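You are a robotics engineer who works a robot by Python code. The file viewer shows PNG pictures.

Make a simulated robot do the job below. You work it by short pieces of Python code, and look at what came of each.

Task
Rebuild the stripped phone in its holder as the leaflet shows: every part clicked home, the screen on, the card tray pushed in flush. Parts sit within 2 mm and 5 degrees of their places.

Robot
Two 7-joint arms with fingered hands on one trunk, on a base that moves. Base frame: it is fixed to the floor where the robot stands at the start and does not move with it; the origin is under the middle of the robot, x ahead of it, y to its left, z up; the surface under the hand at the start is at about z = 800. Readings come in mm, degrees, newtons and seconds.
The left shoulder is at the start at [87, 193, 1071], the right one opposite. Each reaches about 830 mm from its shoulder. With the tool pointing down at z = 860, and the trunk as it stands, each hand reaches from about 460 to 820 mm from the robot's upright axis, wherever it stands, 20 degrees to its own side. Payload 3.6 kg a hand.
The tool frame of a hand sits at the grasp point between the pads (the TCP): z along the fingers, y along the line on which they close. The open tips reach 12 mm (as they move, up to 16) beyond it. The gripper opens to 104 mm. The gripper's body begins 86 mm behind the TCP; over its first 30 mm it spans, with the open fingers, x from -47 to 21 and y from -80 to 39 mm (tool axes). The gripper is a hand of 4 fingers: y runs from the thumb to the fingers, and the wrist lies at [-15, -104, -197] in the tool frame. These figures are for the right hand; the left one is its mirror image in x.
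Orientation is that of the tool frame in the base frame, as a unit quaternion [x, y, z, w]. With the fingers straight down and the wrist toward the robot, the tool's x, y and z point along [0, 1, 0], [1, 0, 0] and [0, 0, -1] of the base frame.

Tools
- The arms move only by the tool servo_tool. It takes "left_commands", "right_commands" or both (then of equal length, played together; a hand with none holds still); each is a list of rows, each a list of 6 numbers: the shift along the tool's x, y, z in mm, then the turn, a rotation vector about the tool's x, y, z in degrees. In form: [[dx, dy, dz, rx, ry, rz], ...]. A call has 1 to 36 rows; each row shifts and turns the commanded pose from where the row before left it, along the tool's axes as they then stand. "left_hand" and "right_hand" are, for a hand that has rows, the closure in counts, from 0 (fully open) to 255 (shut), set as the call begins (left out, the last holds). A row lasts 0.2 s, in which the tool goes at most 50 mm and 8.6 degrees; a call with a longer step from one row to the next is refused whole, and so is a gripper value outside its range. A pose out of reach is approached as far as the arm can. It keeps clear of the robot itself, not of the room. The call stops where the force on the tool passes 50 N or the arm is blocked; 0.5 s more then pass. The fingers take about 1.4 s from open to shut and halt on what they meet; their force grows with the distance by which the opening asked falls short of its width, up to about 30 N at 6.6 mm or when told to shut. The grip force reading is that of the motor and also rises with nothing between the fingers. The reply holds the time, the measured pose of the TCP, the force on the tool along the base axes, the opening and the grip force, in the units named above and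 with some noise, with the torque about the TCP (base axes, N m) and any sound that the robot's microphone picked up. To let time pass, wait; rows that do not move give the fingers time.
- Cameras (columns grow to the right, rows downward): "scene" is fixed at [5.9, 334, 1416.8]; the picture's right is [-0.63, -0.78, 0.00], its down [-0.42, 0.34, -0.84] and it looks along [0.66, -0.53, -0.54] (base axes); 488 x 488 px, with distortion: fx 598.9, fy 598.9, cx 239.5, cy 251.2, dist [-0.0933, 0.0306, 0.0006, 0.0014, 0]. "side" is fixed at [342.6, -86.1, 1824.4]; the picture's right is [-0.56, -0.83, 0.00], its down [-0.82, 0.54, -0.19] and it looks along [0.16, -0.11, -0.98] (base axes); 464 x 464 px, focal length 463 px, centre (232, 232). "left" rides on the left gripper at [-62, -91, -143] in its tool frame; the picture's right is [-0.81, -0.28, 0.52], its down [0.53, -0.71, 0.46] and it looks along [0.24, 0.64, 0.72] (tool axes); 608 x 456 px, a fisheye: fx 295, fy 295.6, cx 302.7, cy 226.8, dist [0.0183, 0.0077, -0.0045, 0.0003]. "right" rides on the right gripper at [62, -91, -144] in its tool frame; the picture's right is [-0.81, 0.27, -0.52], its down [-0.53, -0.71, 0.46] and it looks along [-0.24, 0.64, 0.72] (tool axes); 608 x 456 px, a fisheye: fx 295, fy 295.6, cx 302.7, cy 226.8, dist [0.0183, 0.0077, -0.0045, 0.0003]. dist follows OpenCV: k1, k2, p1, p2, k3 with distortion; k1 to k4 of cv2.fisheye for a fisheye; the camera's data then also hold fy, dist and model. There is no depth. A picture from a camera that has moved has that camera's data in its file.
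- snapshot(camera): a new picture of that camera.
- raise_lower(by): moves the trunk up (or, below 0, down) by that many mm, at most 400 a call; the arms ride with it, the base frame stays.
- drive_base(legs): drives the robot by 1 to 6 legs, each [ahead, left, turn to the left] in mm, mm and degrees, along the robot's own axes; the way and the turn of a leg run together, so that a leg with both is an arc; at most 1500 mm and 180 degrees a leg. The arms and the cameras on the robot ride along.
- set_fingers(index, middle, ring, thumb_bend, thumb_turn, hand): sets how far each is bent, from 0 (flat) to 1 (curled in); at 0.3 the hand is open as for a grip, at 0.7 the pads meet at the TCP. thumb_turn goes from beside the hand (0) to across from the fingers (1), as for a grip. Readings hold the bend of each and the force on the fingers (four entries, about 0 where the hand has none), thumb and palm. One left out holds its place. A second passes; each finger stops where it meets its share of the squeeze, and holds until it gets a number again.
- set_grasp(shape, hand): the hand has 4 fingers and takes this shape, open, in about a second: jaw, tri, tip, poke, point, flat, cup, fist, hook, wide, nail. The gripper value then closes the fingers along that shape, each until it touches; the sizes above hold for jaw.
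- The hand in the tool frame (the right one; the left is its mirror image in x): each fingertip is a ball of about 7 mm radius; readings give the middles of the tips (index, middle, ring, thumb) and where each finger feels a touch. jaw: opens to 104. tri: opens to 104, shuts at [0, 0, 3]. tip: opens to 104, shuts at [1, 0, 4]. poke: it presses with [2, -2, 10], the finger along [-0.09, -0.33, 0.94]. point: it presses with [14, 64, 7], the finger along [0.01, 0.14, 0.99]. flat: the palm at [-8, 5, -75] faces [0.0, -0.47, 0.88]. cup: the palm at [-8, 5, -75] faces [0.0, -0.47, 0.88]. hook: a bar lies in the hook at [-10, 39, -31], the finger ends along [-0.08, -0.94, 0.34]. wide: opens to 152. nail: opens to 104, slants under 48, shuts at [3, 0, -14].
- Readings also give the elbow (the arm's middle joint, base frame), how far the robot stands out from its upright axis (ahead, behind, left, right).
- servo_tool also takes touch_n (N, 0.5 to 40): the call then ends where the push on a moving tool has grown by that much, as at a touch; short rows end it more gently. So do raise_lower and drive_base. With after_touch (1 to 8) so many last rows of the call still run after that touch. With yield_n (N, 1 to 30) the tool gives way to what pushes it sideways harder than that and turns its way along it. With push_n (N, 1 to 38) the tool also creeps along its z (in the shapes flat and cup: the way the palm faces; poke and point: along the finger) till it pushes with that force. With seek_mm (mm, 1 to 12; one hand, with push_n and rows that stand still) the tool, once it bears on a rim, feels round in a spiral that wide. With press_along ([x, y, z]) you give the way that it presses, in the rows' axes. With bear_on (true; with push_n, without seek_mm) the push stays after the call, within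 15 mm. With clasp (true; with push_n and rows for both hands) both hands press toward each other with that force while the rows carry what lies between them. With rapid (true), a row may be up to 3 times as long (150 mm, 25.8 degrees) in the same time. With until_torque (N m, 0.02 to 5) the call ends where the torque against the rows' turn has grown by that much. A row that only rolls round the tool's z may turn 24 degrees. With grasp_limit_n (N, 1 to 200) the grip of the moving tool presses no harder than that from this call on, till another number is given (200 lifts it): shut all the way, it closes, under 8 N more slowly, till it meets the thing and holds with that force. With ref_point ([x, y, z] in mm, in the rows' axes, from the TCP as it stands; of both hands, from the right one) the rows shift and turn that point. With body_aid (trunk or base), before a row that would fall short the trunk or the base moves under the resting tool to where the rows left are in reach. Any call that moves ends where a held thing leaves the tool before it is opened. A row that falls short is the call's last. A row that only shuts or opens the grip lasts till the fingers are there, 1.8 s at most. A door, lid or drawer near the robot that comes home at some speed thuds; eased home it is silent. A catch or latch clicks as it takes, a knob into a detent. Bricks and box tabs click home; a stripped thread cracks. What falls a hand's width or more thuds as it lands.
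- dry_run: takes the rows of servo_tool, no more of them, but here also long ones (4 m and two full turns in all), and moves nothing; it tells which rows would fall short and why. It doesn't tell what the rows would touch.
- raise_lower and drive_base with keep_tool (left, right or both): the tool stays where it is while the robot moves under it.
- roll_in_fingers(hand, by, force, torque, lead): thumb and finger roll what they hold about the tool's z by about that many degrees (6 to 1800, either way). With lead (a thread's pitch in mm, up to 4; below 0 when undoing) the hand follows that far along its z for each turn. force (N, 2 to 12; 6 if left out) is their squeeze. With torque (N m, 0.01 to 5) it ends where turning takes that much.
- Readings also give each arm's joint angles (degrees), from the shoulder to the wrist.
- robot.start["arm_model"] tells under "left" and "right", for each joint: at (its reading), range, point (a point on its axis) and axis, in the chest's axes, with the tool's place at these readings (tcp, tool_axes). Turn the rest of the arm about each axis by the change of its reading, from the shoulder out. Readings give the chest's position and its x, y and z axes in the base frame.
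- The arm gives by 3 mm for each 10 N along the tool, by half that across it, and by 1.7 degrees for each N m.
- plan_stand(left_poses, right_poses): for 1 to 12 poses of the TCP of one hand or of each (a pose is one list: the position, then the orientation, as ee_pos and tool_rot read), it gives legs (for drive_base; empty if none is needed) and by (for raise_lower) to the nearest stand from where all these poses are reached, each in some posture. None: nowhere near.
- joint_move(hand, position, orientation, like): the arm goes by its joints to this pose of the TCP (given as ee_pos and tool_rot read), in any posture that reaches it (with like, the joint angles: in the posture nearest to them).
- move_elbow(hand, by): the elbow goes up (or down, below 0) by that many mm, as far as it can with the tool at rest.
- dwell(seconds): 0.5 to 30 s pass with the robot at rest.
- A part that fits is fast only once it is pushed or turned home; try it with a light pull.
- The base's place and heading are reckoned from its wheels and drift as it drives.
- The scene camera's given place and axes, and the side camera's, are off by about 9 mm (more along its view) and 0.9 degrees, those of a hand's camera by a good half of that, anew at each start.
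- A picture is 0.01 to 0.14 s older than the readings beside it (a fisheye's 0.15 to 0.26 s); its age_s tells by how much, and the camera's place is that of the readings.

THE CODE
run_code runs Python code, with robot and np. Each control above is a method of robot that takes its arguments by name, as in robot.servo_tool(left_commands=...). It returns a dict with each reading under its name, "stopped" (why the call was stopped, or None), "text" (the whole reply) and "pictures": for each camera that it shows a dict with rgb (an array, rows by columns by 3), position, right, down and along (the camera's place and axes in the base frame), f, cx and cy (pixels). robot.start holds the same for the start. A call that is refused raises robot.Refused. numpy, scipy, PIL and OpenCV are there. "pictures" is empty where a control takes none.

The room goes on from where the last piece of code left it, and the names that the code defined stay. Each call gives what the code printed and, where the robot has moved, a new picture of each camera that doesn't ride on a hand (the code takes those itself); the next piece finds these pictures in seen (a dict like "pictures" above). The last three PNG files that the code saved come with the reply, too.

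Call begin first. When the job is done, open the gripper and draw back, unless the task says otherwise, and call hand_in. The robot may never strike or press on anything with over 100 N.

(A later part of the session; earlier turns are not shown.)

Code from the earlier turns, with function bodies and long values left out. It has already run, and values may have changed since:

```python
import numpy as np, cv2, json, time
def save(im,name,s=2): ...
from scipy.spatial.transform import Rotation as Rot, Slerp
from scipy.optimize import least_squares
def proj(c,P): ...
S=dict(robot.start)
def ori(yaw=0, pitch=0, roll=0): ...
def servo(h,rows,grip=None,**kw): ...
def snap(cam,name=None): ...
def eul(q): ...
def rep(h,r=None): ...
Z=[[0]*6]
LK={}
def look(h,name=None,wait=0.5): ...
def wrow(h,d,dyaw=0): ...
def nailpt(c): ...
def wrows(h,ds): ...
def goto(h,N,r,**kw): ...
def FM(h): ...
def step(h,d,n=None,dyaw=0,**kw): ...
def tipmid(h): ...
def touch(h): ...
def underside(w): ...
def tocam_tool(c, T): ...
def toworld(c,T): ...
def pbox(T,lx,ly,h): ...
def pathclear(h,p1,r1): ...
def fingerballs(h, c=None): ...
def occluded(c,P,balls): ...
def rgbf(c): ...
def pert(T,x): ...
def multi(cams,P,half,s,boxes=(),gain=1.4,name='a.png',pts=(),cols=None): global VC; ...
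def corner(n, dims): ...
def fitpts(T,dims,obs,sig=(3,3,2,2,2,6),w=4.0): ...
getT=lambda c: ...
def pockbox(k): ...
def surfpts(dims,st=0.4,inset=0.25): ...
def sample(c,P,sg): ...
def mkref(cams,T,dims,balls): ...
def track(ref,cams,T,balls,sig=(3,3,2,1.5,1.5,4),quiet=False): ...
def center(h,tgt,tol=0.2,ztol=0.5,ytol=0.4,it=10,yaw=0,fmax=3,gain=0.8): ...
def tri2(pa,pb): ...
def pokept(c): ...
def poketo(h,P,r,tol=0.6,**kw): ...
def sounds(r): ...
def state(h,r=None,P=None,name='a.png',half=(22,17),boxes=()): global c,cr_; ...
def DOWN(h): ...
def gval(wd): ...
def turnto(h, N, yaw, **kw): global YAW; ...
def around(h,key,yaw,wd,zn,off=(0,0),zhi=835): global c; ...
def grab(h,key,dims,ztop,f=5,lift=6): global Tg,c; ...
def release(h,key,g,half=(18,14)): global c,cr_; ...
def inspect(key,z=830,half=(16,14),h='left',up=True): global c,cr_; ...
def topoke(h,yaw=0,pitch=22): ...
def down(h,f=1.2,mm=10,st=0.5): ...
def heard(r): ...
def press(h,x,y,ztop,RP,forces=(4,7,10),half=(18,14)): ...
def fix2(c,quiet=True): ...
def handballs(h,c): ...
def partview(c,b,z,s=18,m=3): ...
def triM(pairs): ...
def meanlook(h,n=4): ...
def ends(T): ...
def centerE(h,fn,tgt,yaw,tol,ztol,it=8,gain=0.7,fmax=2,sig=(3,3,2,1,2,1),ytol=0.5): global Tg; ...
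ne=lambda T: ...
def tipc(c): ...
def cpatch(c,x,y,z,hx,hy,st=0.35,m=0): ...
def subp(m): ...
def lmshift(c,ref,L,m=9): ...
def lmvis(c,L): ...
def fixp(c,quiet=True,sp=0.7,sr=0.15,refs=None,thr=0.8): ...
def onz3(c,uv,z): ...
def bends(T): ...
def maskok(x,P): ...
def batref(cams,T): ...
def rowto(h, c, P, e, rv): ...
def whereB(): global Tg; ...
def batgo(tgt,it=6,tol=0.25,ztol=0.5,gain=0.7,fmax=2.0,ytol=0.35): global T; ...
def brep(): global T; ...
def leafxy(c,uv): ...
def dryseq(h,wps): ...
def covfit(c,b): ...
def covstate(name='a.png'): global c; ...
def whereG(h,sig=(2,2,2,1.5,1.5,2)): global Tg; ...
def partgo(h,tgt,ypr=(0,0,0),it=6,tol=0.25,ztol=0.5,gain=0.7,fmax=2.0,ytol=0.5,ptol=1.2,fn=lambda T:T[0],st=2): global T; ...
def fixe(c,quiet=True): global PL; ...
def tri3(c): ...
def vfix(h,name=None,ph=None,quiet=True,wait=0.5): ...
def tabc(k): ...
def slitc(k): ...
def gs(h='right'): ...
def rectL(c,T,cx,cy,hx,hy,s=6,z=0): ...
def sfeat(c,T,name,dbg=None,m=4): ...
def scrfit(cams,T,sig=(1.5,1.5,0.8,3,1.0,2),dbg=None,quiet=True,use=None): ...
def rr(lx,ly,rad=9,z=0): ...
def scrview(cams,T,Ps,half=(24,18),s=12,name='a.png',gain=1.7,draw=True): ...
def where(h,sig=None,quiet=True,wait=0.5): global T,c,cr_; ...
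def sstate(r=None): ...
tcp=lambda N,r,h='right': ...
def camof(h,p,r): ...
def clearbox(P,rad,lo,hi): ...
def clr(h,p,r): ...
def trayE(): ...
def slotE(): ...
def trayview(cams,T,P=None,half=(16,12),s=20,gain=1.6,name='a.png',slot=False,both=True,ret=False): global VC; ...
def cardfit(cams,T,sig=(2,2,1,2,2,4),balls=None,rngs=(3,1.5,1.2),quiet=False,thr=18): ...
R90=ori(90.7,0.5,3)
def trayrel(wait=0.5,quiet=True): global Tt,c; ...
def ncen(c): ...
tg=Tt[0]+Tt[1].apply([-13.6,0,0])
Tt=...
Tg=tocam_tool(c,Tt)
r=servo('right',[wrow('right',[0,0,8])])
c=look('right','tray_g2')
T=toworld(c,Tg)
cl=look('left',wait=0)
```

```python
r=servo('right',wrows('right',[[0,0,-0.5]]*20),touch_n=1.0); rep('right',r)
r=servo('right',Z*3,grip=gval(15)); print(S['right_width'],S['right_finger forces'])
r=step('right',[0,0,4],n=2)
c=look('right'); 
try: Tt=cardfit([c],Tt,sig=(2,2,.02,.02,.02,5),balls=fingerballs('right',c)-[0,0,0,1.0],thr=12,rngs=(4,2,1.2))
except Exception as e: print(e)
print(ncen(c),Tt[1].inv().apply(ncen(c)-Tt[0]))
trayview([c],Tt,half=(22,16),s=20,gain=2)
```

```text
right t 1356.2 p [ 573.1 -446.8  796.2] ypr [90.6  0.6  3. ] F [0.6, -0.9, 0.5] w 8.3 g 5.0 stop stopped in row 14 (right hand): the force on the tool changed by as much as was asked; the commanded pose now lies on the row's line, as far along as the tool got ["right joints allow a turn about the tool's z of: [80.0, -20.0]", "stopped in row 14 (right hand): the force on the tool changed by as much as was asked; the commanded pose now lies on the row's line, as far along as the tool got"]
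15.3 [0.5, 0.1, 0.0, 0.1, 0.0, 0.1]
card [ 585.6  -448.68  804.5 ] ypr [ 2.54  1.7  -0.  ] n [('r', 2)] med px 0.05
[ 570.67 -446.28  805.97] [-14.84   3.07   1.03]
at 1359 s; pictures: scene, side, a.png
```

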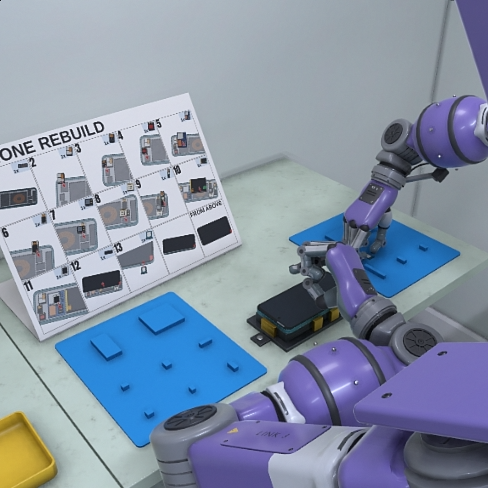

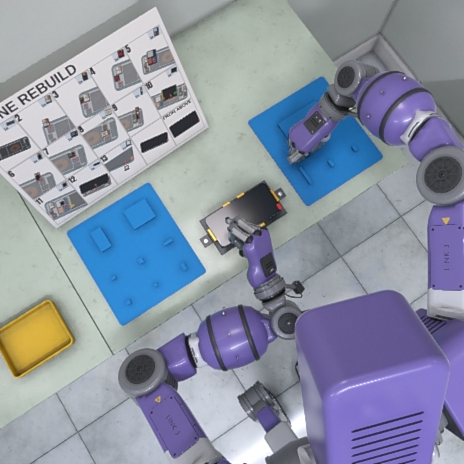

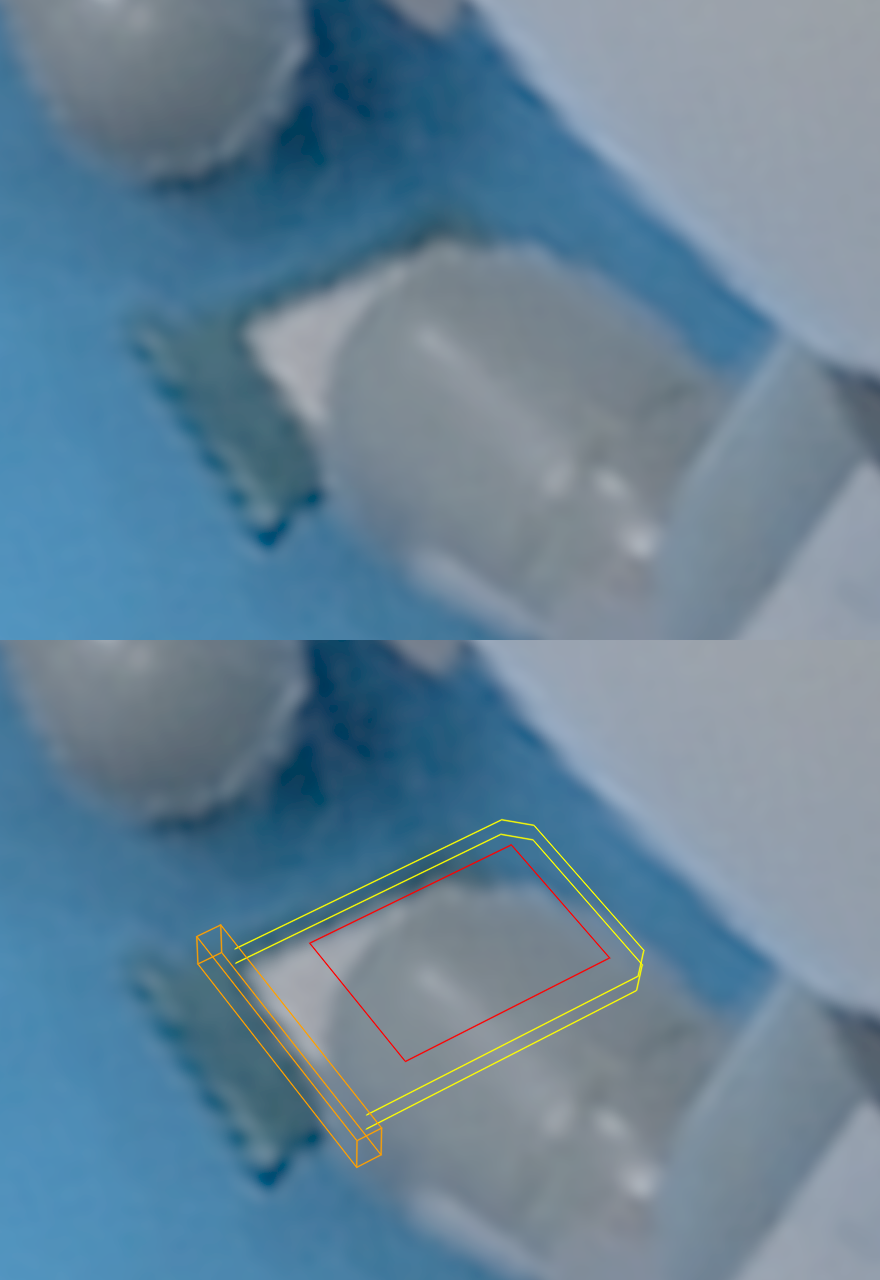

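```python
Tt=(np.array([581.8,-448.4,804.5]),Rot.from_euler('ZYX',[0.5,1.7,0],degrees=True))
step('right',[0,0,2]); step('right',[-7.3,-2,0],n=3)
for i in range(5):
    c=look('right'); Tt=cardfit([c],Tt,sig=(2,2,.02,.02,.02,4),balls=fingerballs('right',c)-[0,0,0,1.0],thr=12,rngs=(3,2,1.2))
    yaw=Tt[1].as_euler('ZYX',degrees=True)[0]
    tg=Tt[0]+Tt[1].apply([-18.3,0,0]); tg[2]=805.3; e=tg-ncen(c); dy=90+yaw-eul(c['tr'])[0]
    print(Tt[1].inv().apply(ncen(c)-Tt[0]),e,dy)
    if np.abs(e).max()<0.6 and abs(dy)<1.2: break
    servo('right',[wrow('right',e*0.8,dy*0.5 if abs(dy)>1 else 0)])
print(S['right_fingertips'],S['right_width'])
trayview([c],Tt,half=(22,16),s=20,gain=2)
```

```text
card [ 580.86 -448.93  804.5 ] ypr [-0.88  1.7   0.  ] n [('r', 12), ('r', 12)] med px 0.14
[-19.05   0.18   3.36] [ 0.65 -0.19 -3.12] -1.328991036062419
card [ 582.31 -449.56  804.5 ] ypr [ 0.54  1.7  -0.  ] n [('r', 12), ('r', 2), ('r', 2), ('r', 12)] med px 0.1
[-19.23  -0.06   1.8 ] [ 0.87  0.07 -1.57] 0.5956159076718421
card [ 582.61 -449.63  804.5 ] ypr [ 0.96  1.7  -0.  ] n [('r', 12), ('r', 2), ('r', 2), ('r', 12)] med px 0.16
[-18.58   0.94   0.62] [ 0.28 -0.94 -0.37] 1.0054624729782375
card [ 582.74 -449.9   804.5 ] ypr [ 0.34  1.7  -0.  ] n [('r', 12), ('r', 1), ('r', 4), ('r', 12)] med px 0.11
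[-17.99  -0.14   0.09] [-0.31  0.14  0.17] -0.14682636700001694
[[2.9, 15.1, -13.0], [-8.2, -4.1, -48.3], [-25.1, -6.5, -55.9], [2.1, -14.3, -15.4]] 15.3
at 1364 s; pictures: scene, side, a.png
```

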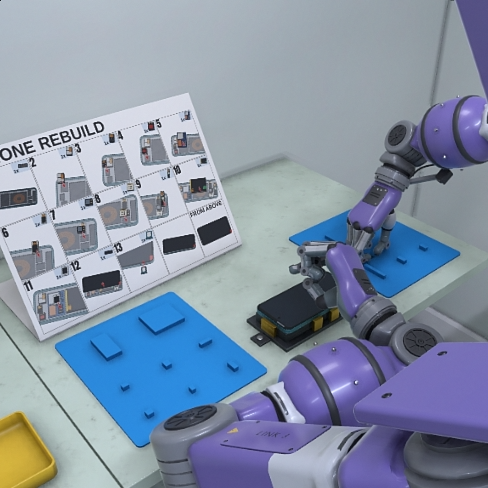

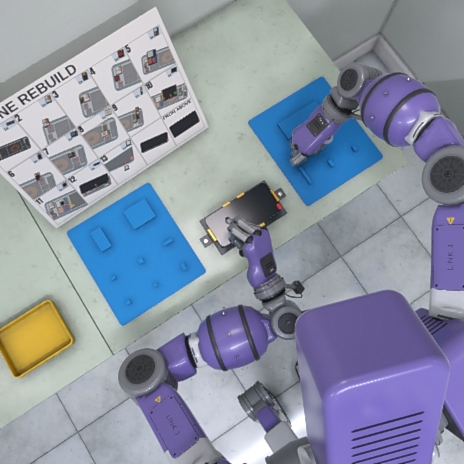

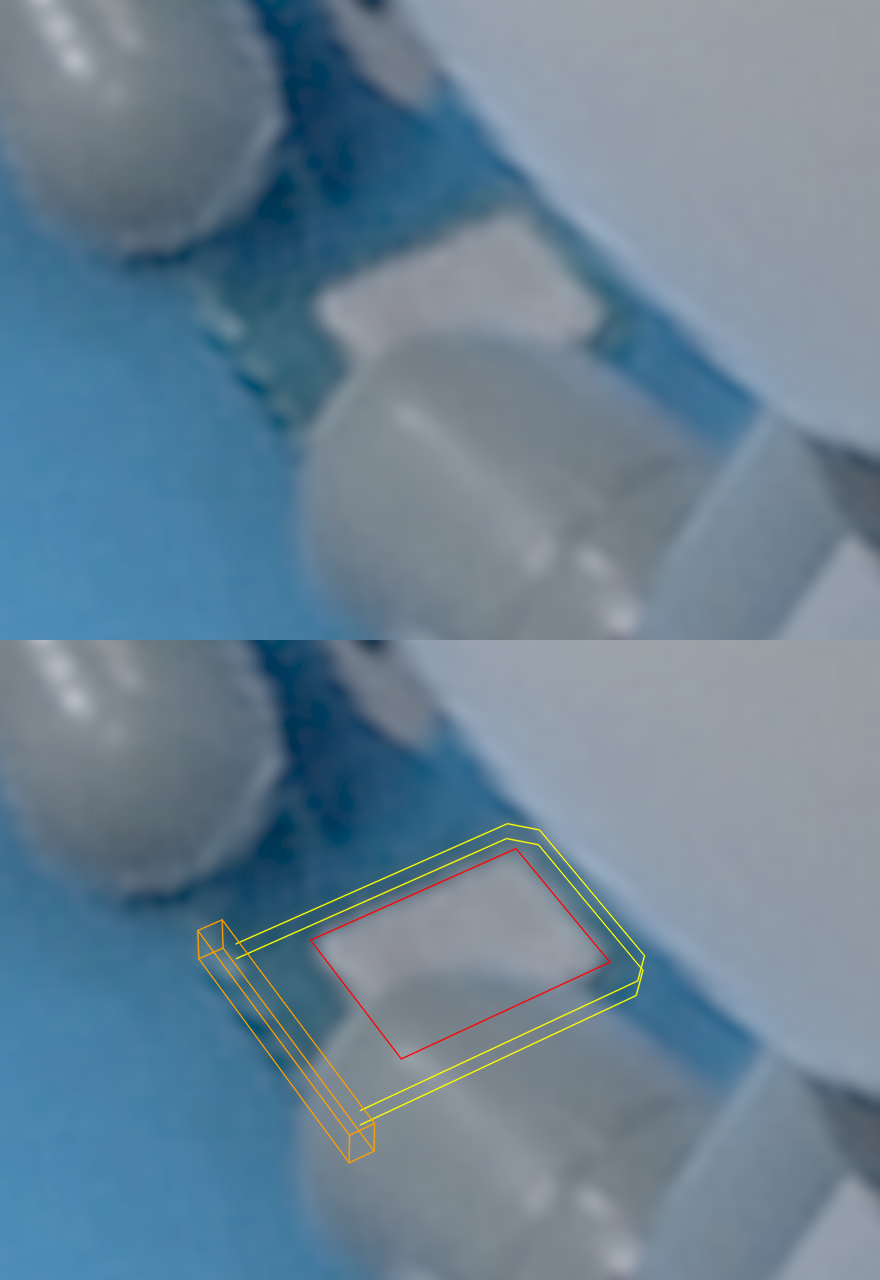

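```python
for i in range(10):
    N=ncen(c); e=Tt[0]+Tt[1].apply([-18.3,0,0])-N; ff=S['right_finger forces']
    e[:2]=np.where(np.abs(e[:2])>0.5,e[:2]*0.5,0) if max(ff)<0.5 else 0
    servo('right',[wrow('right',[e[0],e[1],-0.5])]); c=look('right'); ff=S['right_finger forces']
    Tt=cardfit([c],Tt,sig=(2,2,.02,.02,.02,1),balls=fingerballs('right',c)-[0,0,0,1.0],thr=12,rngs=(3,2,1.2),quiet=True)
    print(i,Tt[1].inv().apply(ncen(c)-Tt[0]),ff,FM('right'))
    if (ff[0]>0.5 and ff[4]>0.5) or FM('right')[2]>4: break
r=servo('right',Z*3,grip=255,grasp_limit_n=7)
c=look('right','tray_g1'); print(S['right_width'],S['right_fingertips'],S['right_finger forces'],touch('right'),FM('right'))
Tt=cardfit([c],Tt,sig=(2,2,.02,.02,.02,5),balls=fingerballs('right',c)-[0,0,0,1.0],thr=12)
im1=trayview([c],Tt,half=(16,12),s=14,gain=2,ret=True)
Tg=tocam_tool(c,Tt); print(Tg[0])
r=servo('right',[wrow('right',[0,0,8])])
c=look('right','tray_g2'); print(S['right_width'],S['right_fingertips'],S['right_finger forces'],touch('right'),FM('right'))
T=toworld(c,Tg); cl=look('left',wait=0)
save(np.hstack([im1,trayview([c,cl],T,half=(16,12),s=14,gain=2,ret=True)]),'a.png',1)
```

```text
0 [-17.06   1.26  -1.67] [0.0, 0.0, 0.0, 0.0, 0.1, 0.0] [0.34 0.16 0.27]
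1 [-17.65   0.34  -1.49] [0.1, 0.0, 0.0, 0.0, 0.0, 0.0] [0.15 0.11 0.24]
2 [-17.68  -0.93  -2.22] [0.2, 0.0, 0.1, 0.1, 0.0, 0.1] [-0.11  0.23  0.46]
3 [-17.47  -0.77  -2.23] [0.1, 0.0, 0.0, 0.0, 0.0, 0.0] [-0.15  0.36 -0.44]
4 [-18.03   0.08  -2.26] [0.0, 0.0, 0.0, 0.0, 0.1, 0.1] [-0.29  0.38  0.1 ]
5 [-18.    -0.69  -2.11] [1.4, 0.1, 0.0, 0.1, 0.0, 0.0] [-0.23 -0.18  1.62]
6 [-18.1   -0.08  -3.05] [1.3, 0.0, 0.0, 0.0, 0.3, 0.0] [-0.28  0.34  1.85]
7 [-17.97  -0.38  -2.99] [1.9, 0.0, 0.1, 0.0, 1.3, 0.0] [-0.18 -0.12  2.88]
10.9 [[3.2, 11.8, -14.3], [-8.2, -2.8, -55.9], [-25.4, -6.0, -62.9], [1.8, -13.1, -15.2]] [7.6, 0.0, 0.1, 0.0, 6.0, 0.1] ['right_touch: [[2.7, 7.9, -7.7], -, -, [1.3, -7.9, -9.0]]'] [0.43 0.89 3.15]
card [ 581.56 -450.02  804.5 ] ypr [ 3.45  1.7  -0.  ] n [('r', 7), ('r', 3), ('r', 3), ('r', 12)] med px 0.1
[-15.34  -0.24  -9.52]
10.6 [[3.2, 11.8, -14.3], [-7.6, -2.0, -59.2], [-25.6, -4.9, -66.0], [3.3, -13.1, -15.3]] [5.0, 0.0, 0.0, 0.0, 5.0, 0.1] ['right_touch: [[2.4, 7.4, -8.5], -, -, [1.8, -7.6, -7.7]]'] [ 0.16 -0.05 -0.06]
at 1374 s; pictures: scene, side, a.png
```

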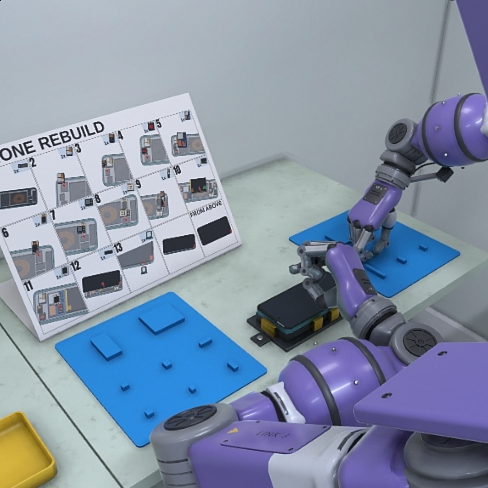

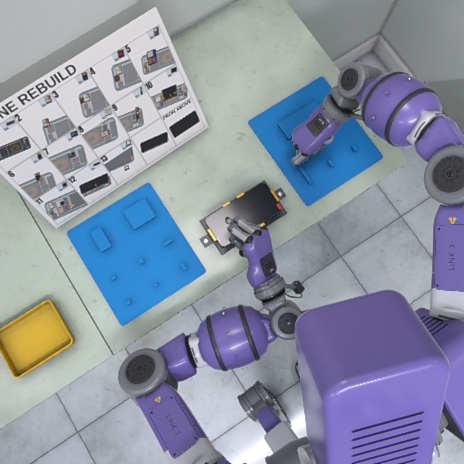

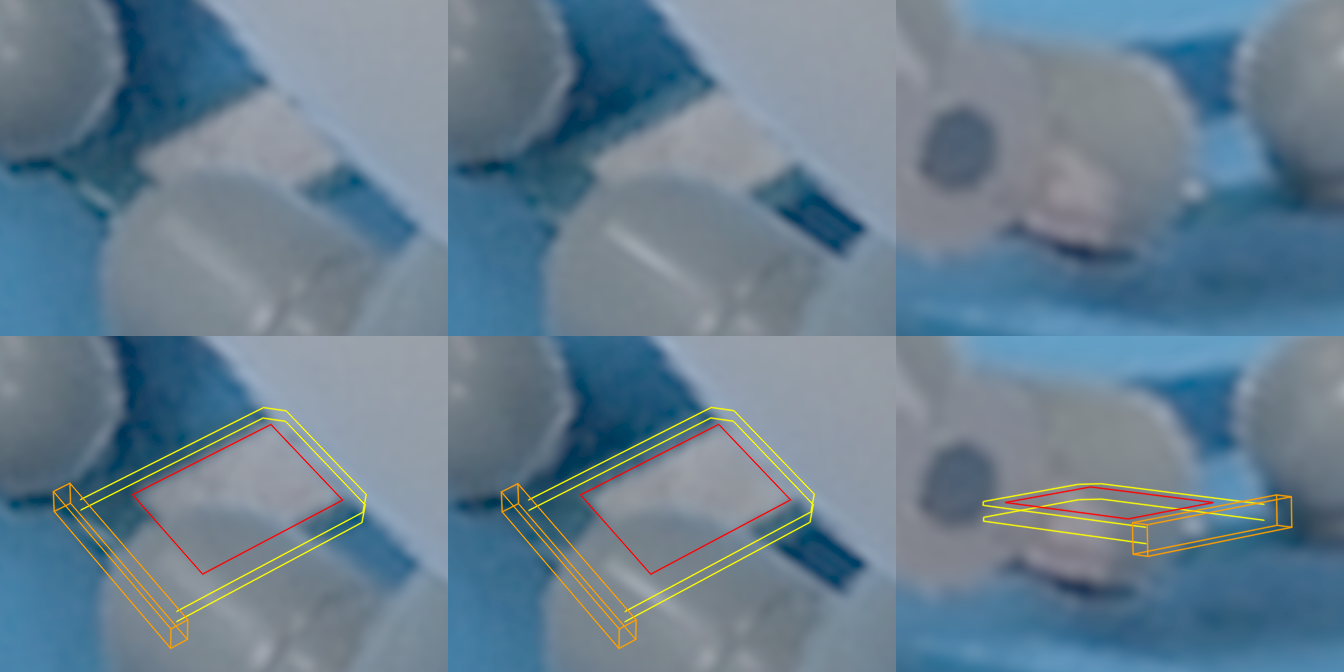

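```python
goto('right',[563,-449,832],R90,step=6,quiet=True)
print(S['right_width'],S['right_finger forces'])
goto('right',[470,-400,832],R90,step=12,quiet=True); print(S['right_width'],S['right_finger forces'])
goto('right',[455,-345,829],R90,step=10,quiet=True); goto('right',[455,-303,827],R90,step=6,quiet=True,touch_n=3)
c=look('right','tr_a_R'); cl=look('left','tr_a_L',wait=0); print(nailpt(c),S['right_width'],S['right_fingertips'],S['right_finger forces'],touch('right'))
T=toworld(c,Tg); print(T[0],T[1].as_euler('ZYX',degrees=True))
trayview([c,cl],T,half=(18,12),s=20,gain=2,slot=True)
```

```text
10.6 [4.9, 0.0, 0.0, 0.0, 5.0, 0.0]
10.6 [5.0, 0.1, 0.1, 0.0, 5.0, 0.0]
[ 453.41 -304.05  824.62] 10.6 [[3.2, 11.8, -14.3], [-7.6, -2.0, -59.2], [-25.6, -4.9, -66.0], [3.3, -13.1, -15.3]] [5.0, 0.0, 0.0, 0.1, 5.0, 0.0] ['right_touch: [[1.3, 6.8, -7.7], -, -, [2.1, -8.5, -8.0]]']
[ 471.5  -304.01  826.79] [3.91 2.02 0.01]
at 1382 s; pictures: scene, side, a.png
```

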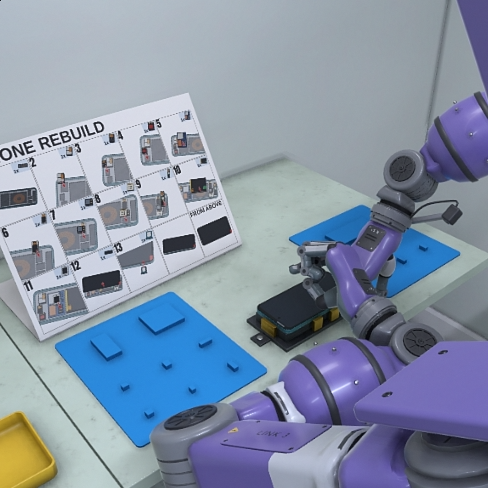

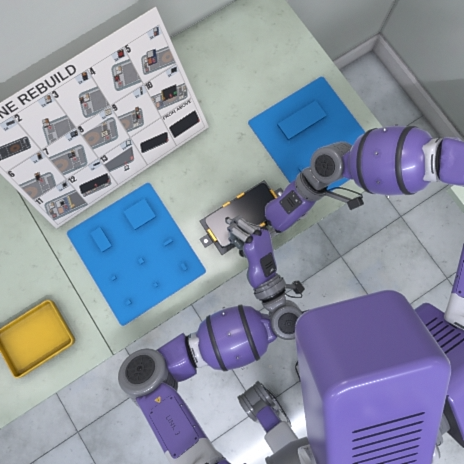

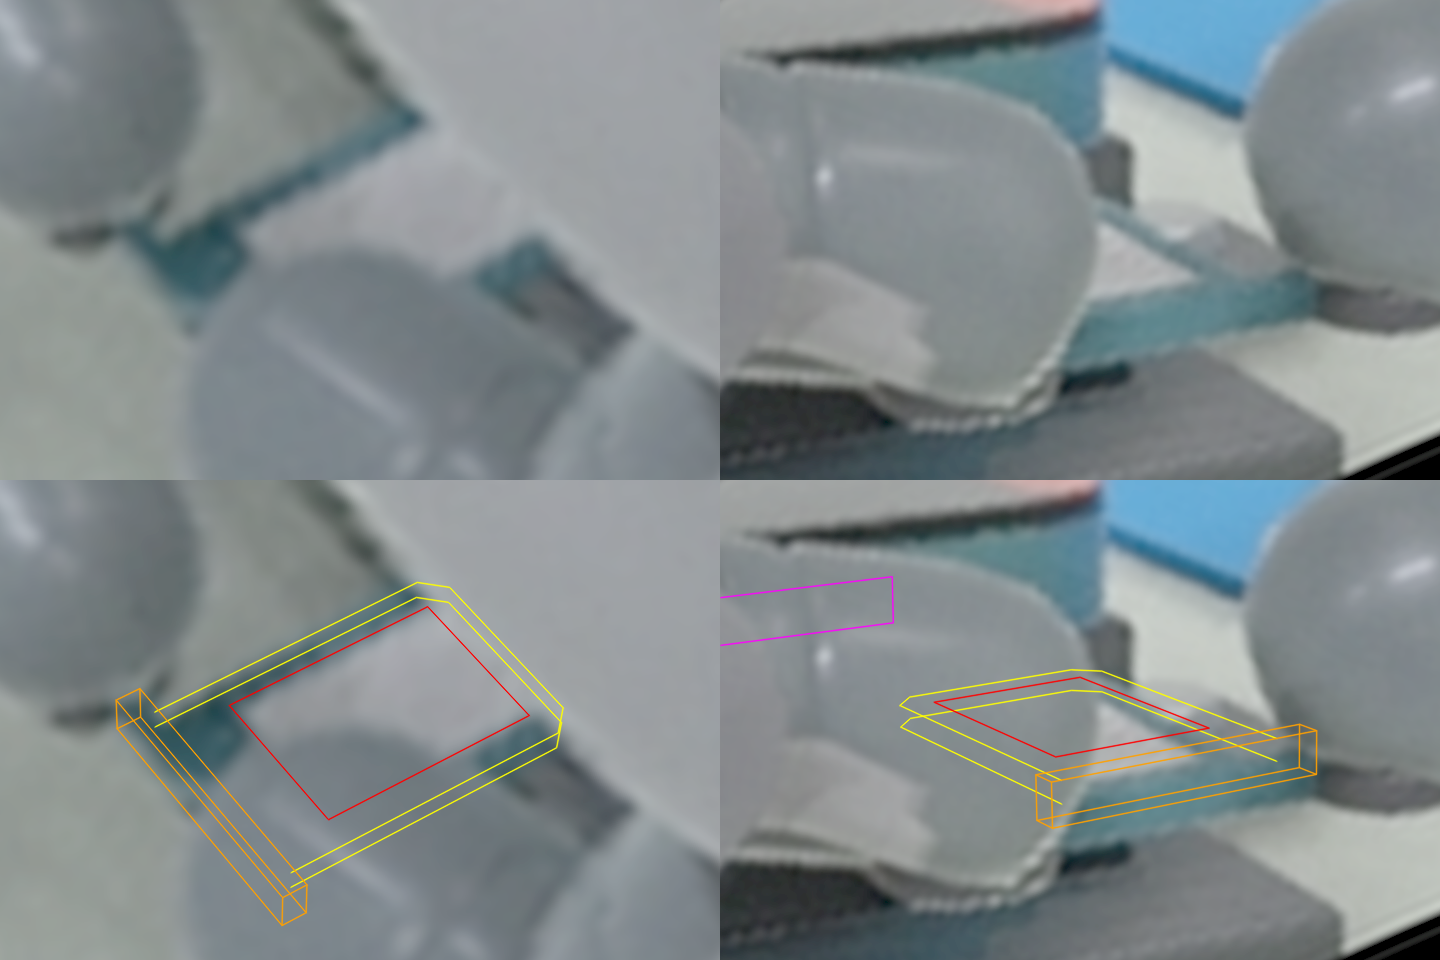

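```python
VIEWS=[(LK['tr_a_R'],LK['tr_a_L'])]
ims=[]
for yw,N in((60,[455,-306,829]),(25,[452,-312,829])):
    r=ori(yw,0.5,3); pc=pathclear('right',tcp(N,r),r); print(yw,pc,clr('right',tcp(N,r),r))
    if pc[0]<12 or 'every row' not in pc[2]: break
    goto('right',N,r,astep=4,touch_n=4)
    c=look('right'); cl=look('left',wait=0); VIEWS.append((c,cl)); T=toworld(c,Tg)
    ims.append(trayview([cl],T,half=(18,12),s=20,gain=2,ret=True))
print(S['right_width'],S['right_fingertips'])
save(np.hstack(ims),'a.png',1)
```

```text
60 (25, (229, 804), 'every row is in reach') {'table': -3, 'phone': -10, 'leaf': 229}
right t 1384.3 p [ 457.4 -304.5  824.6] ypr [59.9  0.6  3. ] F [-0.4, -0.3, -0.8] w 10.6 g 7.0 stop None ["right joints allow a turn about the tool's z of: [120.0, -130.0]"]
25 (29, (221, 809), 'every row is in reach') {'table': -3, 'phone': -10, 'leaf': 223}
right t 1387.1 p [ 452.9 -315.4  821.4] ypr [25.   0.5  3. ] F [0.2, -0.2, 0.8] w 10.6 g 6.9 stop None ["right joints allow a turn about the tool's z of: [90.0, -200.0]"]
10.6 [[3.2, 11.8, -14.3], [-7.6, -2.0, -59.2], [-25.6, -4.9, -66.0], [3.3, -13.1, -15.3]]
at 1388 s; pictures: scene, side, a.png
```

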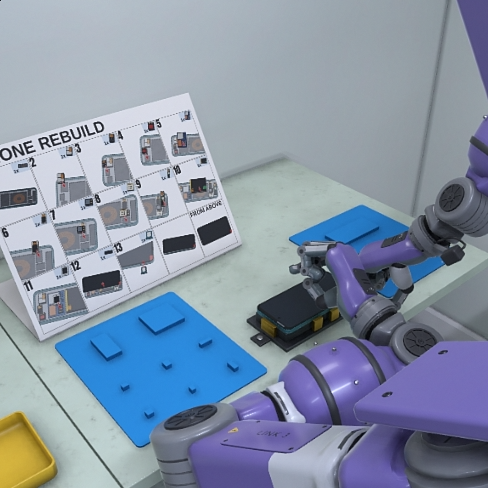

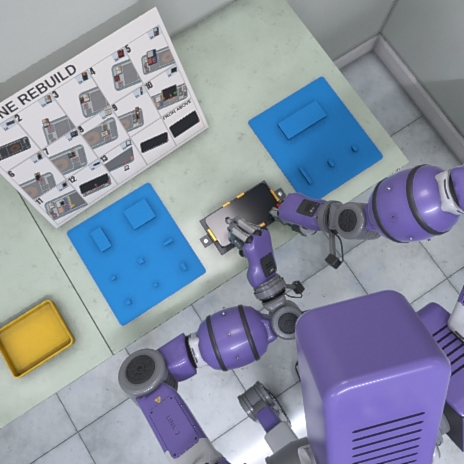

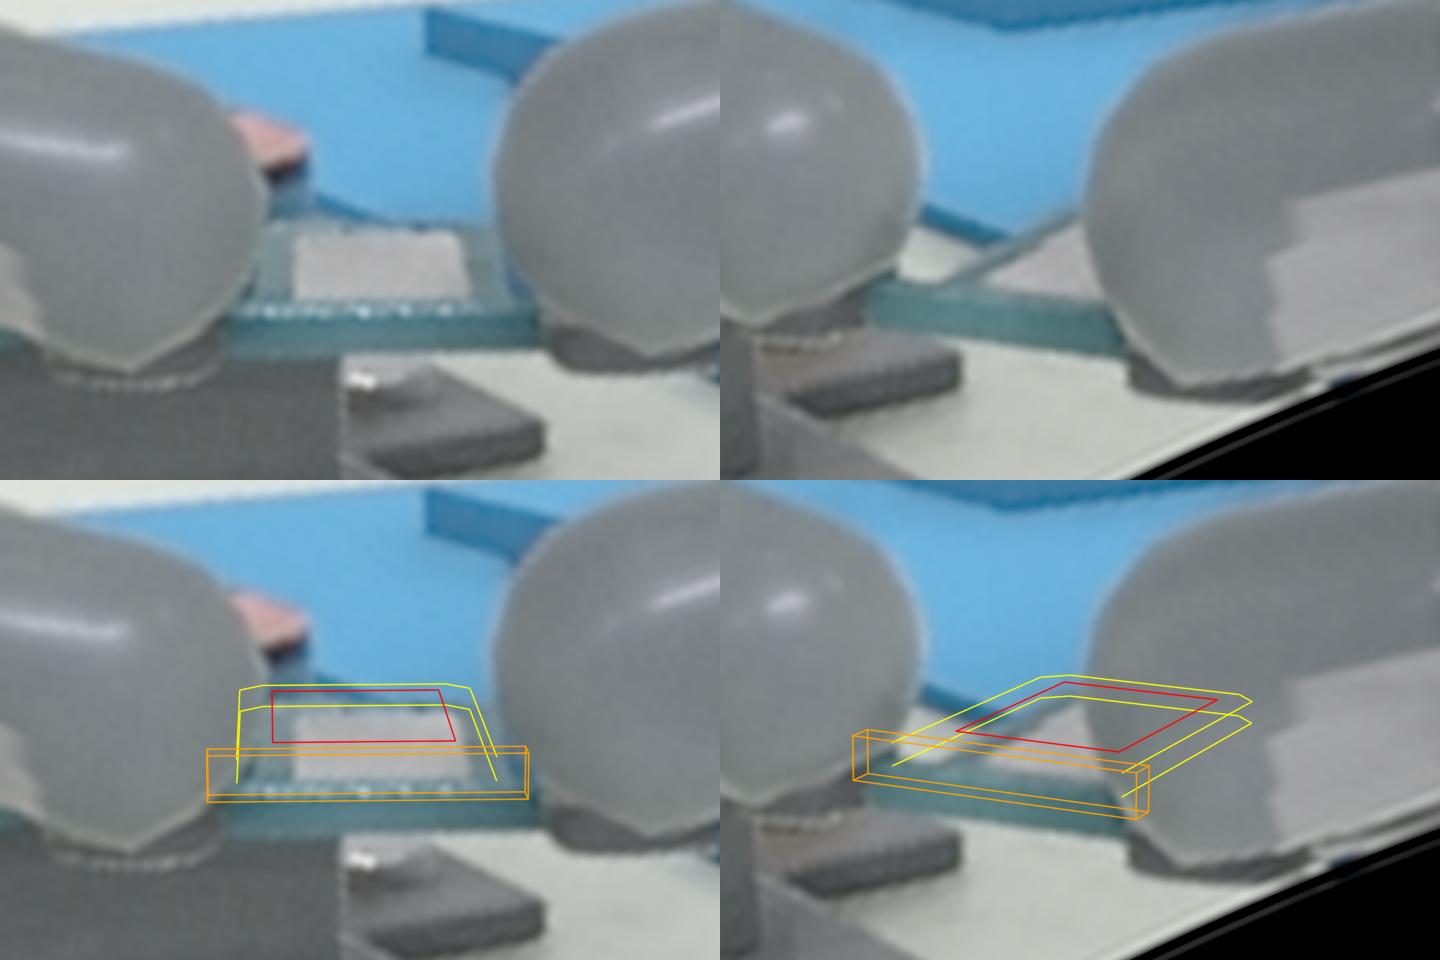

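```python
def chanR(k): return k['rgb'].astype(np.float32)[...,0]
def chanT(k):
    a=k['rgb'].astype(np.float32); return 3*((a[...,1]+a[...,2])/2-a[...,0])
def chanNR(k): return -chanR(k)
CX0,CX1,CW=-1.75,-13.95,4.4
ED={'cF':((CX0,CW,0),(CX0,-CW,0),chanR,(-8,0,0)),'cN':((CX1,CW,0),(CX1,-CW,0),chanR,(-8,0,0)),
    'cL':((CX0,CW,0),(CX1,CW,0),chanR,(-8,0,0)),'cR':((CX0,-CW,0),(CX1,-CW,0),chanR,(-8,0,0)),
    'lB':((-18.7,6.5,-1.6),(-18.7,-6.5,-1.6),chanT,(-18.7,0,0))}
def edgeobs(k,T,names,balls,rg,thr=12,n=14):
    obs=[]
    for nm in names:
        a,b,cf,ins=ED[nm]; a=np.array(a,float); b=np.array(b,float); ch=cf(k)
        ss=np.linspace(0.08,0.92,n); L=a+ss[:,None]*(b-a); Wd=T[0]+T[1].apply(L)
        if balls is not None: m=~occluded(k,Wd,balls); L=L[m]; Wd=Wd[m]
        if len(L)==0: continue
        e=proj(k,T[0]+T[1].apply(np.array([a,b]))); d=e[1]-e[0]; nn=np.array([d[1],-d[0]])/np.linalg.norm(d)
        if nn@(proj(k,T[0]+T[1].apply(ins))-e.mean(0))<0: nn=-nn
        p0=proj(k,Wd).reshape(-1,2); ts=np.arange(-rg,rg+.01,0.05); Q=p0[:,None]+nn*ts[None,:,None]
        f=lambda Q:cv2.remap(ch,Q[...,0].astype(np.float32),Q[...,1].astype(np.float32),cv2.INTER_CUBIC)
        g=f(Q+nn*0.8)-f(Q-nn*0.8); j=g.argmax(1); ok=(g.max(1)>thr)&(j>0)&(j<len(ts)-1)
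        if ok.any(): obs.append((nm,L[ok],nn,(p0+nn*ts[j][:,None])[ok]))
    return obs
def tipballs(k,rad=(7.0,8.0)):
    t=np.array(S['right_fingertips']); B=[]
    for tip,kn,rd in((t[0],np.array([0,18,-3.]),rad[0]),(t[3],np.array([0,-22,-9.]),rad[1])):
        for s in np.linspace(0,1,5): B.append(np.r_[k['tp']+k['tr'].apply(tip+kn*s),rd])
    return np.array(B)
Tg0=(Tg[0]+[0,0,1.2],Tg[1])
# unknowns: rotation(3) in world-at-yaw90 terms, translation in tool(3), per-left-view offsets(3 each)
def Tof(x,i,k,left):
    Tl=(Tg0[0]+x[:3],Rot.from_rotvec(np.radians(x[3:6]))*Tg0[1]); T=toworld(k,Tl)
    # rotate about the lip, not the tip
    T=(T[0]+toworld(k,Tg0)[1].apply([-18,0,0])-T[1].apply([-18,0,0]),T[1])
    return (T[0]+x[6+3*i:9+3*i],T[1]) if left else T
x=np.zeros(15)+1e-4; x[9:12]=[-0.4,-0.8,-0.6]; x[12:15]=[-0.2,-0.5,-0.6]; x[6:9]=[0,0,-0.2]
for rg in(4,2.5,1.5,1.2):
    O=[]
    for i,(kr,kl) in enumerate(VIEWS):
        b=tipballs(kr); bl=b+np.r_[x[6+3*i:9+3*i],0]
        O.append((i,kr,kr,False,edgeobs(kr,Tof(x,i,kr,False),['cL','cN','cR'],b,min(rg,2))))
        O.append((i,kr,kl,True,edgeobs(kl,Tof(x,i,kr,True),['cL','cR','cF','cN','lB'],bl,rg)))
    def res(x,raw=False):
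        R_=[]
        for i,kr,k,left,obs in O:
            T=Tof(x,i,kr,left)
            for nm,L,nn,q in obs: R_.append(((i,k['cam'][0],nm),(proj(k,T[0]+T[1].apply(L)).reshape(-1,2)-q)@nn))
        if raw: return R_
        return np.r_[np.concatenate([r for _,r in R_])/0.4,x[:3]/1.0,x[3:6]/4,x[6:]/0.7]
    x=least_squares(res,x,loss='soft_l1').x
print(x); print([(a,len(r),round(float(np.median(r)),2)) for a,r in res(x,True)])
T=Tof(x,0,VIEWS[0][0],False); print(T[0],T[1].as_euler('ZYX',degrees=True),eul(VIEWS[0][0]['tr']))
save(np.hstack([trayview([kl],Tof(x,i,kr,True),half=(12,8),s=20,gain=2,ret=True) for i,(kr,kl) in enumerate(VIEWS)]),'a.png',1)
save(np.hstack([trayview([kr],Tof(x,i,kr,False),half=(12,10),s=20,gain=2,ret=True) for i,(kr,kl) in enumerate(VIEWS)]),'b.png',1)
```

```text
[-1.01  0.92  0.76  0.49 -2.12  0.05  0.4  -1.22  0.05  0.53 -2.49 -0.46  0.27 -1.84 -0.38]
[((0, 'r', 'cL'), 14, -0.04), ((0, 'r', 'cN'), 1, 0.1), ((0, 'r', 'cR'), 5, -0.02), ((0, 'l', 'cR'), 9, -0.04), ((0, 'l', 'cN'), 10, 0.51), ((0, 'l', 'lB'), 14, -0.26), ((1, 'r', 'cL'), 14, -0.03), ((1, 'r', 'cN'), 1, 0.1), ((1, 'r', 'cR'), 5, -0.07), ((1, 'l', 'cL'), 14, -0.16), ((1, 'l', 'cR'), 14, -0.18), ((1, 'l', 'cF'), 13, 0.23), ((1, 'l', 'cN'), 14, 0.34), ((1, 'l', 'lB'), 14, -0.19), ((2, 'r', 'cL'), 14, 0.06), ((2, 'r', 'cN'), 1, 0.1), ((2, 'r', 'cR'), 5, -0.16), ((2, 'l', 'cL'), 12, -0.06), ((2, 'l', 'cN'), 11, 0.5), ((2, 'l', 'lB'), 14, -0.33)]
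[ 472.39 -303.07  825.44] [ 3.86 -0.08 -0.59] [90.94  0.63  3.31]
at 1388 s; pictures: a.png, b.png
```

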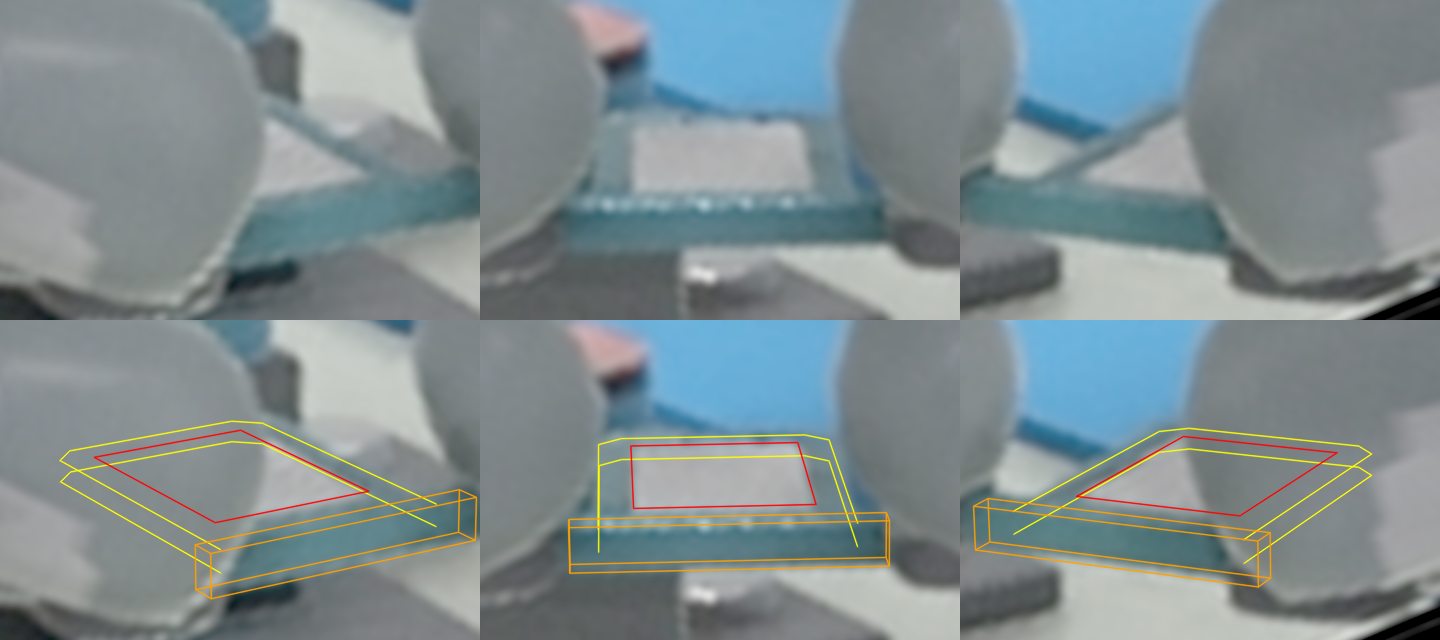

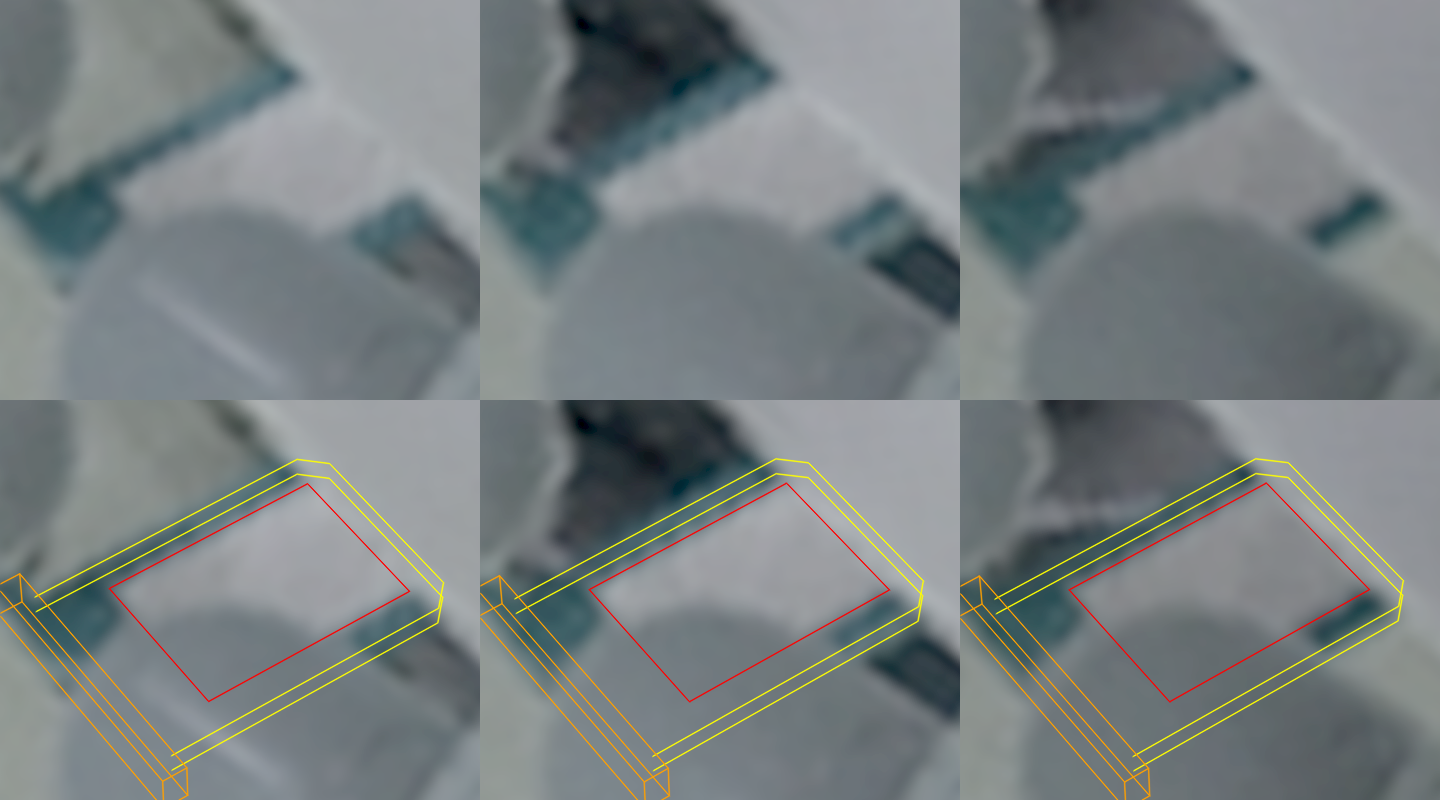

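```python
kr=VIEWS[0][0]; Tg=tocam_tool(kr,Tof(x,0,kr,False)); XV=x.copy()
SLOT=np.array([488.6,-297.15,827.25]); L0=LK['slot_L']
OFF=np.array([0.0,-1.5,-0.2])
def lshift(k):
    out=[]
    for P,hw in(([484,-225,820],22),([486,-263,815],14),([483,-328,805],12)):
        u,v=proj(L0,np.array(P,float)).astype(int); 
        A=cv2.resize(L0['rgb'][v-hw:v+hw,u-hw:u+hw].mean(2).astype(np.float32),None,fx=8,fy=8,interpolation=cv2.INTER_CUBIC)
        B=cv2.resize(k['rgb'][v-hw-4:v+hw+4,u-hw-4:u+hw+4].mean(2).astype(np.float32),None,fx=8,fy=8,interpolation=cv2.INTER_CUBIC)
        if A.shape!=(16*hw,16*hw) or B.shape!=(16*hw+64,16*hw+64): continue
        m=cv2.matchTemplate(B,A,cv2.TM_CCOEFF_NORMED); j,i=np.unravel_index(m.argmax(),m.shape); out.append([(i-32)/8,(j-32)/8,m.max()])
    return np.array(out)
def lcam():
    k=snap('left'); o=dict(L0); o['rgb']=k['rgb']; sh=lshift(o); g=sh[sh[:,2]>0.9]
    d=np.median(g[:,:2],0) if len(g) else np.zeros(2)
    if np.abs(d).max()>0.13:
        o['rgb']=cv2.warpAffine(k['rgb'],np.float32([[1,0,-d[0]],[0,1,-d[1]]]),(608,456),flags=cv2.INTER_CUBIC)
    o['sh']=sh; return o
def traywhere(wait=0.5,quiet=True,free_rot=False,rngs=(4,2.5,1.5,1.2)):
    global c,cl,OFF,T
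    c=look('right',wait=wait); cl=lcam(); T0_=toworld(c,Tg); b=tipballs(c); x=np.r_[OFF[1:],0,0,0]+1e-4
    sr=np.array([2,3,3.]) if free_rot else np.array([.02,.02,.02])
    def TT(x):
        Rn=Rot.from_rotvec(np.radians(x[2:]))*T0_[1]; return (T0_[0]+T0_[1].apply([-18,0,0])-Rn.apply([-18,0,0])+[OFF[0],x[0],x[1]],Rn)
    def TR(x):
        t=TT(x); return (t[0]-[OFF[0],x[0],x[1]],t[1])
    for rg in rngs:
        Tn=TT(x); obs=edgeobs(cl,Tn,['cL','cR','cF','cN','lB'],b+[OFF[0],x[0],x[1],0],rg)
        obs=[(nm,L[m],nn,q[m]) for nm,L,nn,q in obs for m in [(Tn[0]+Tn[1].apply(L))[:,0]<488] if m.any()]
        BI={'cN':0.4,'lB':-0.22,'cF':0.2,'cL':-0.1,'cR':-0.1}
        def res(x,raw=False):
            Tn=TT(x); R_=[(nm,(proj(cl,Tn[0]+Tn[1].apply(L)).reshape(-1,2)-q)@nn-BI[nm]) for nm,L,nn,q in obs]
            if raw: return [(nm,len(r),round(float(np.median(r)),2)) for nm,r in R_]
            return np.r_[np.concatenate([r for _,r in R_])/0.4,(x[:2]-OFF[1:])/1.5,x[2:]/sr]
        x=least_squares(res,x,loss='soft_l1').x
    T=TT(x); 
    if not quiet: print(' off',x,res(x,True),'sh',cl['sh'].round(2).tolist())
    OFF=np.r_[OFF[0],0.5*OFF[1:]+0.5*x[:2]]
    return T
def tiperr(T): return T[0]+T[1].apply([0,0,-0.55])-SLOT
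RI=ori(87.1,1.2,3.3)
goto('right',[455,-306,828],ori(60,0.5,3),astep=4,quiet=True,touch_n=4)
goto('right',[458,-298,827],RI,astep=4,quiet=True,touch_n=4)
T=traywhere(quiet=False); print(tiperr(T),T[1].as_euler('ZYX',degrees=True))
e=np.array([-6,0,0])-tiperr(T); servo('right',wrows('right',[e/3]*3))
T=traywhere(quiet=False); print(tiperr(T),T[1].as_euler('ZYX',degrees=True),S['right_width'],S['right_fingertips'])
trayview([cl],T,half=(18,9),s=36,gain=2,slot=True); 
save(trayview([c],toworld(c,Tg),half=(22,16),s=16,gain=2,slot=True,ret=True),'b.png',1)
```

```text
off [-0.57  0.72  0.    0.   -0.  ] [('cR', 14, 0.03), ('cF', 1, -0.14), ('cN', 13, 0.08), ('lB', 14, -0.15)] sh [[0.38, -1.5, 0.98], [4.0, 1.5, 0.81]]
[-11.36   0.71   1.5 ] [-0.15 -0.04  0.15]
 off [-0.47 -0.76 -0.   -0.    0.  ] [('cR', 14, -0.03), ('cF', 2, 0.11), ('cN', 13, 0.04), ('lB', 14, 0.04)] sh [[0.12, -1.62, 0.98], [4.0, 1.62, 0.77]]
[-4.93 -0.35 -0.77] [-0.25 -0.1   0.22] 9.0 [[2.8, 11.9, -13.2], [-7.6, -2.0, -59.2], [-25.1, -4.0, -66.3], [2.5, -13.1, -15.6]]
at 1394 s; pictures: scene, side, a.png, b.png
```

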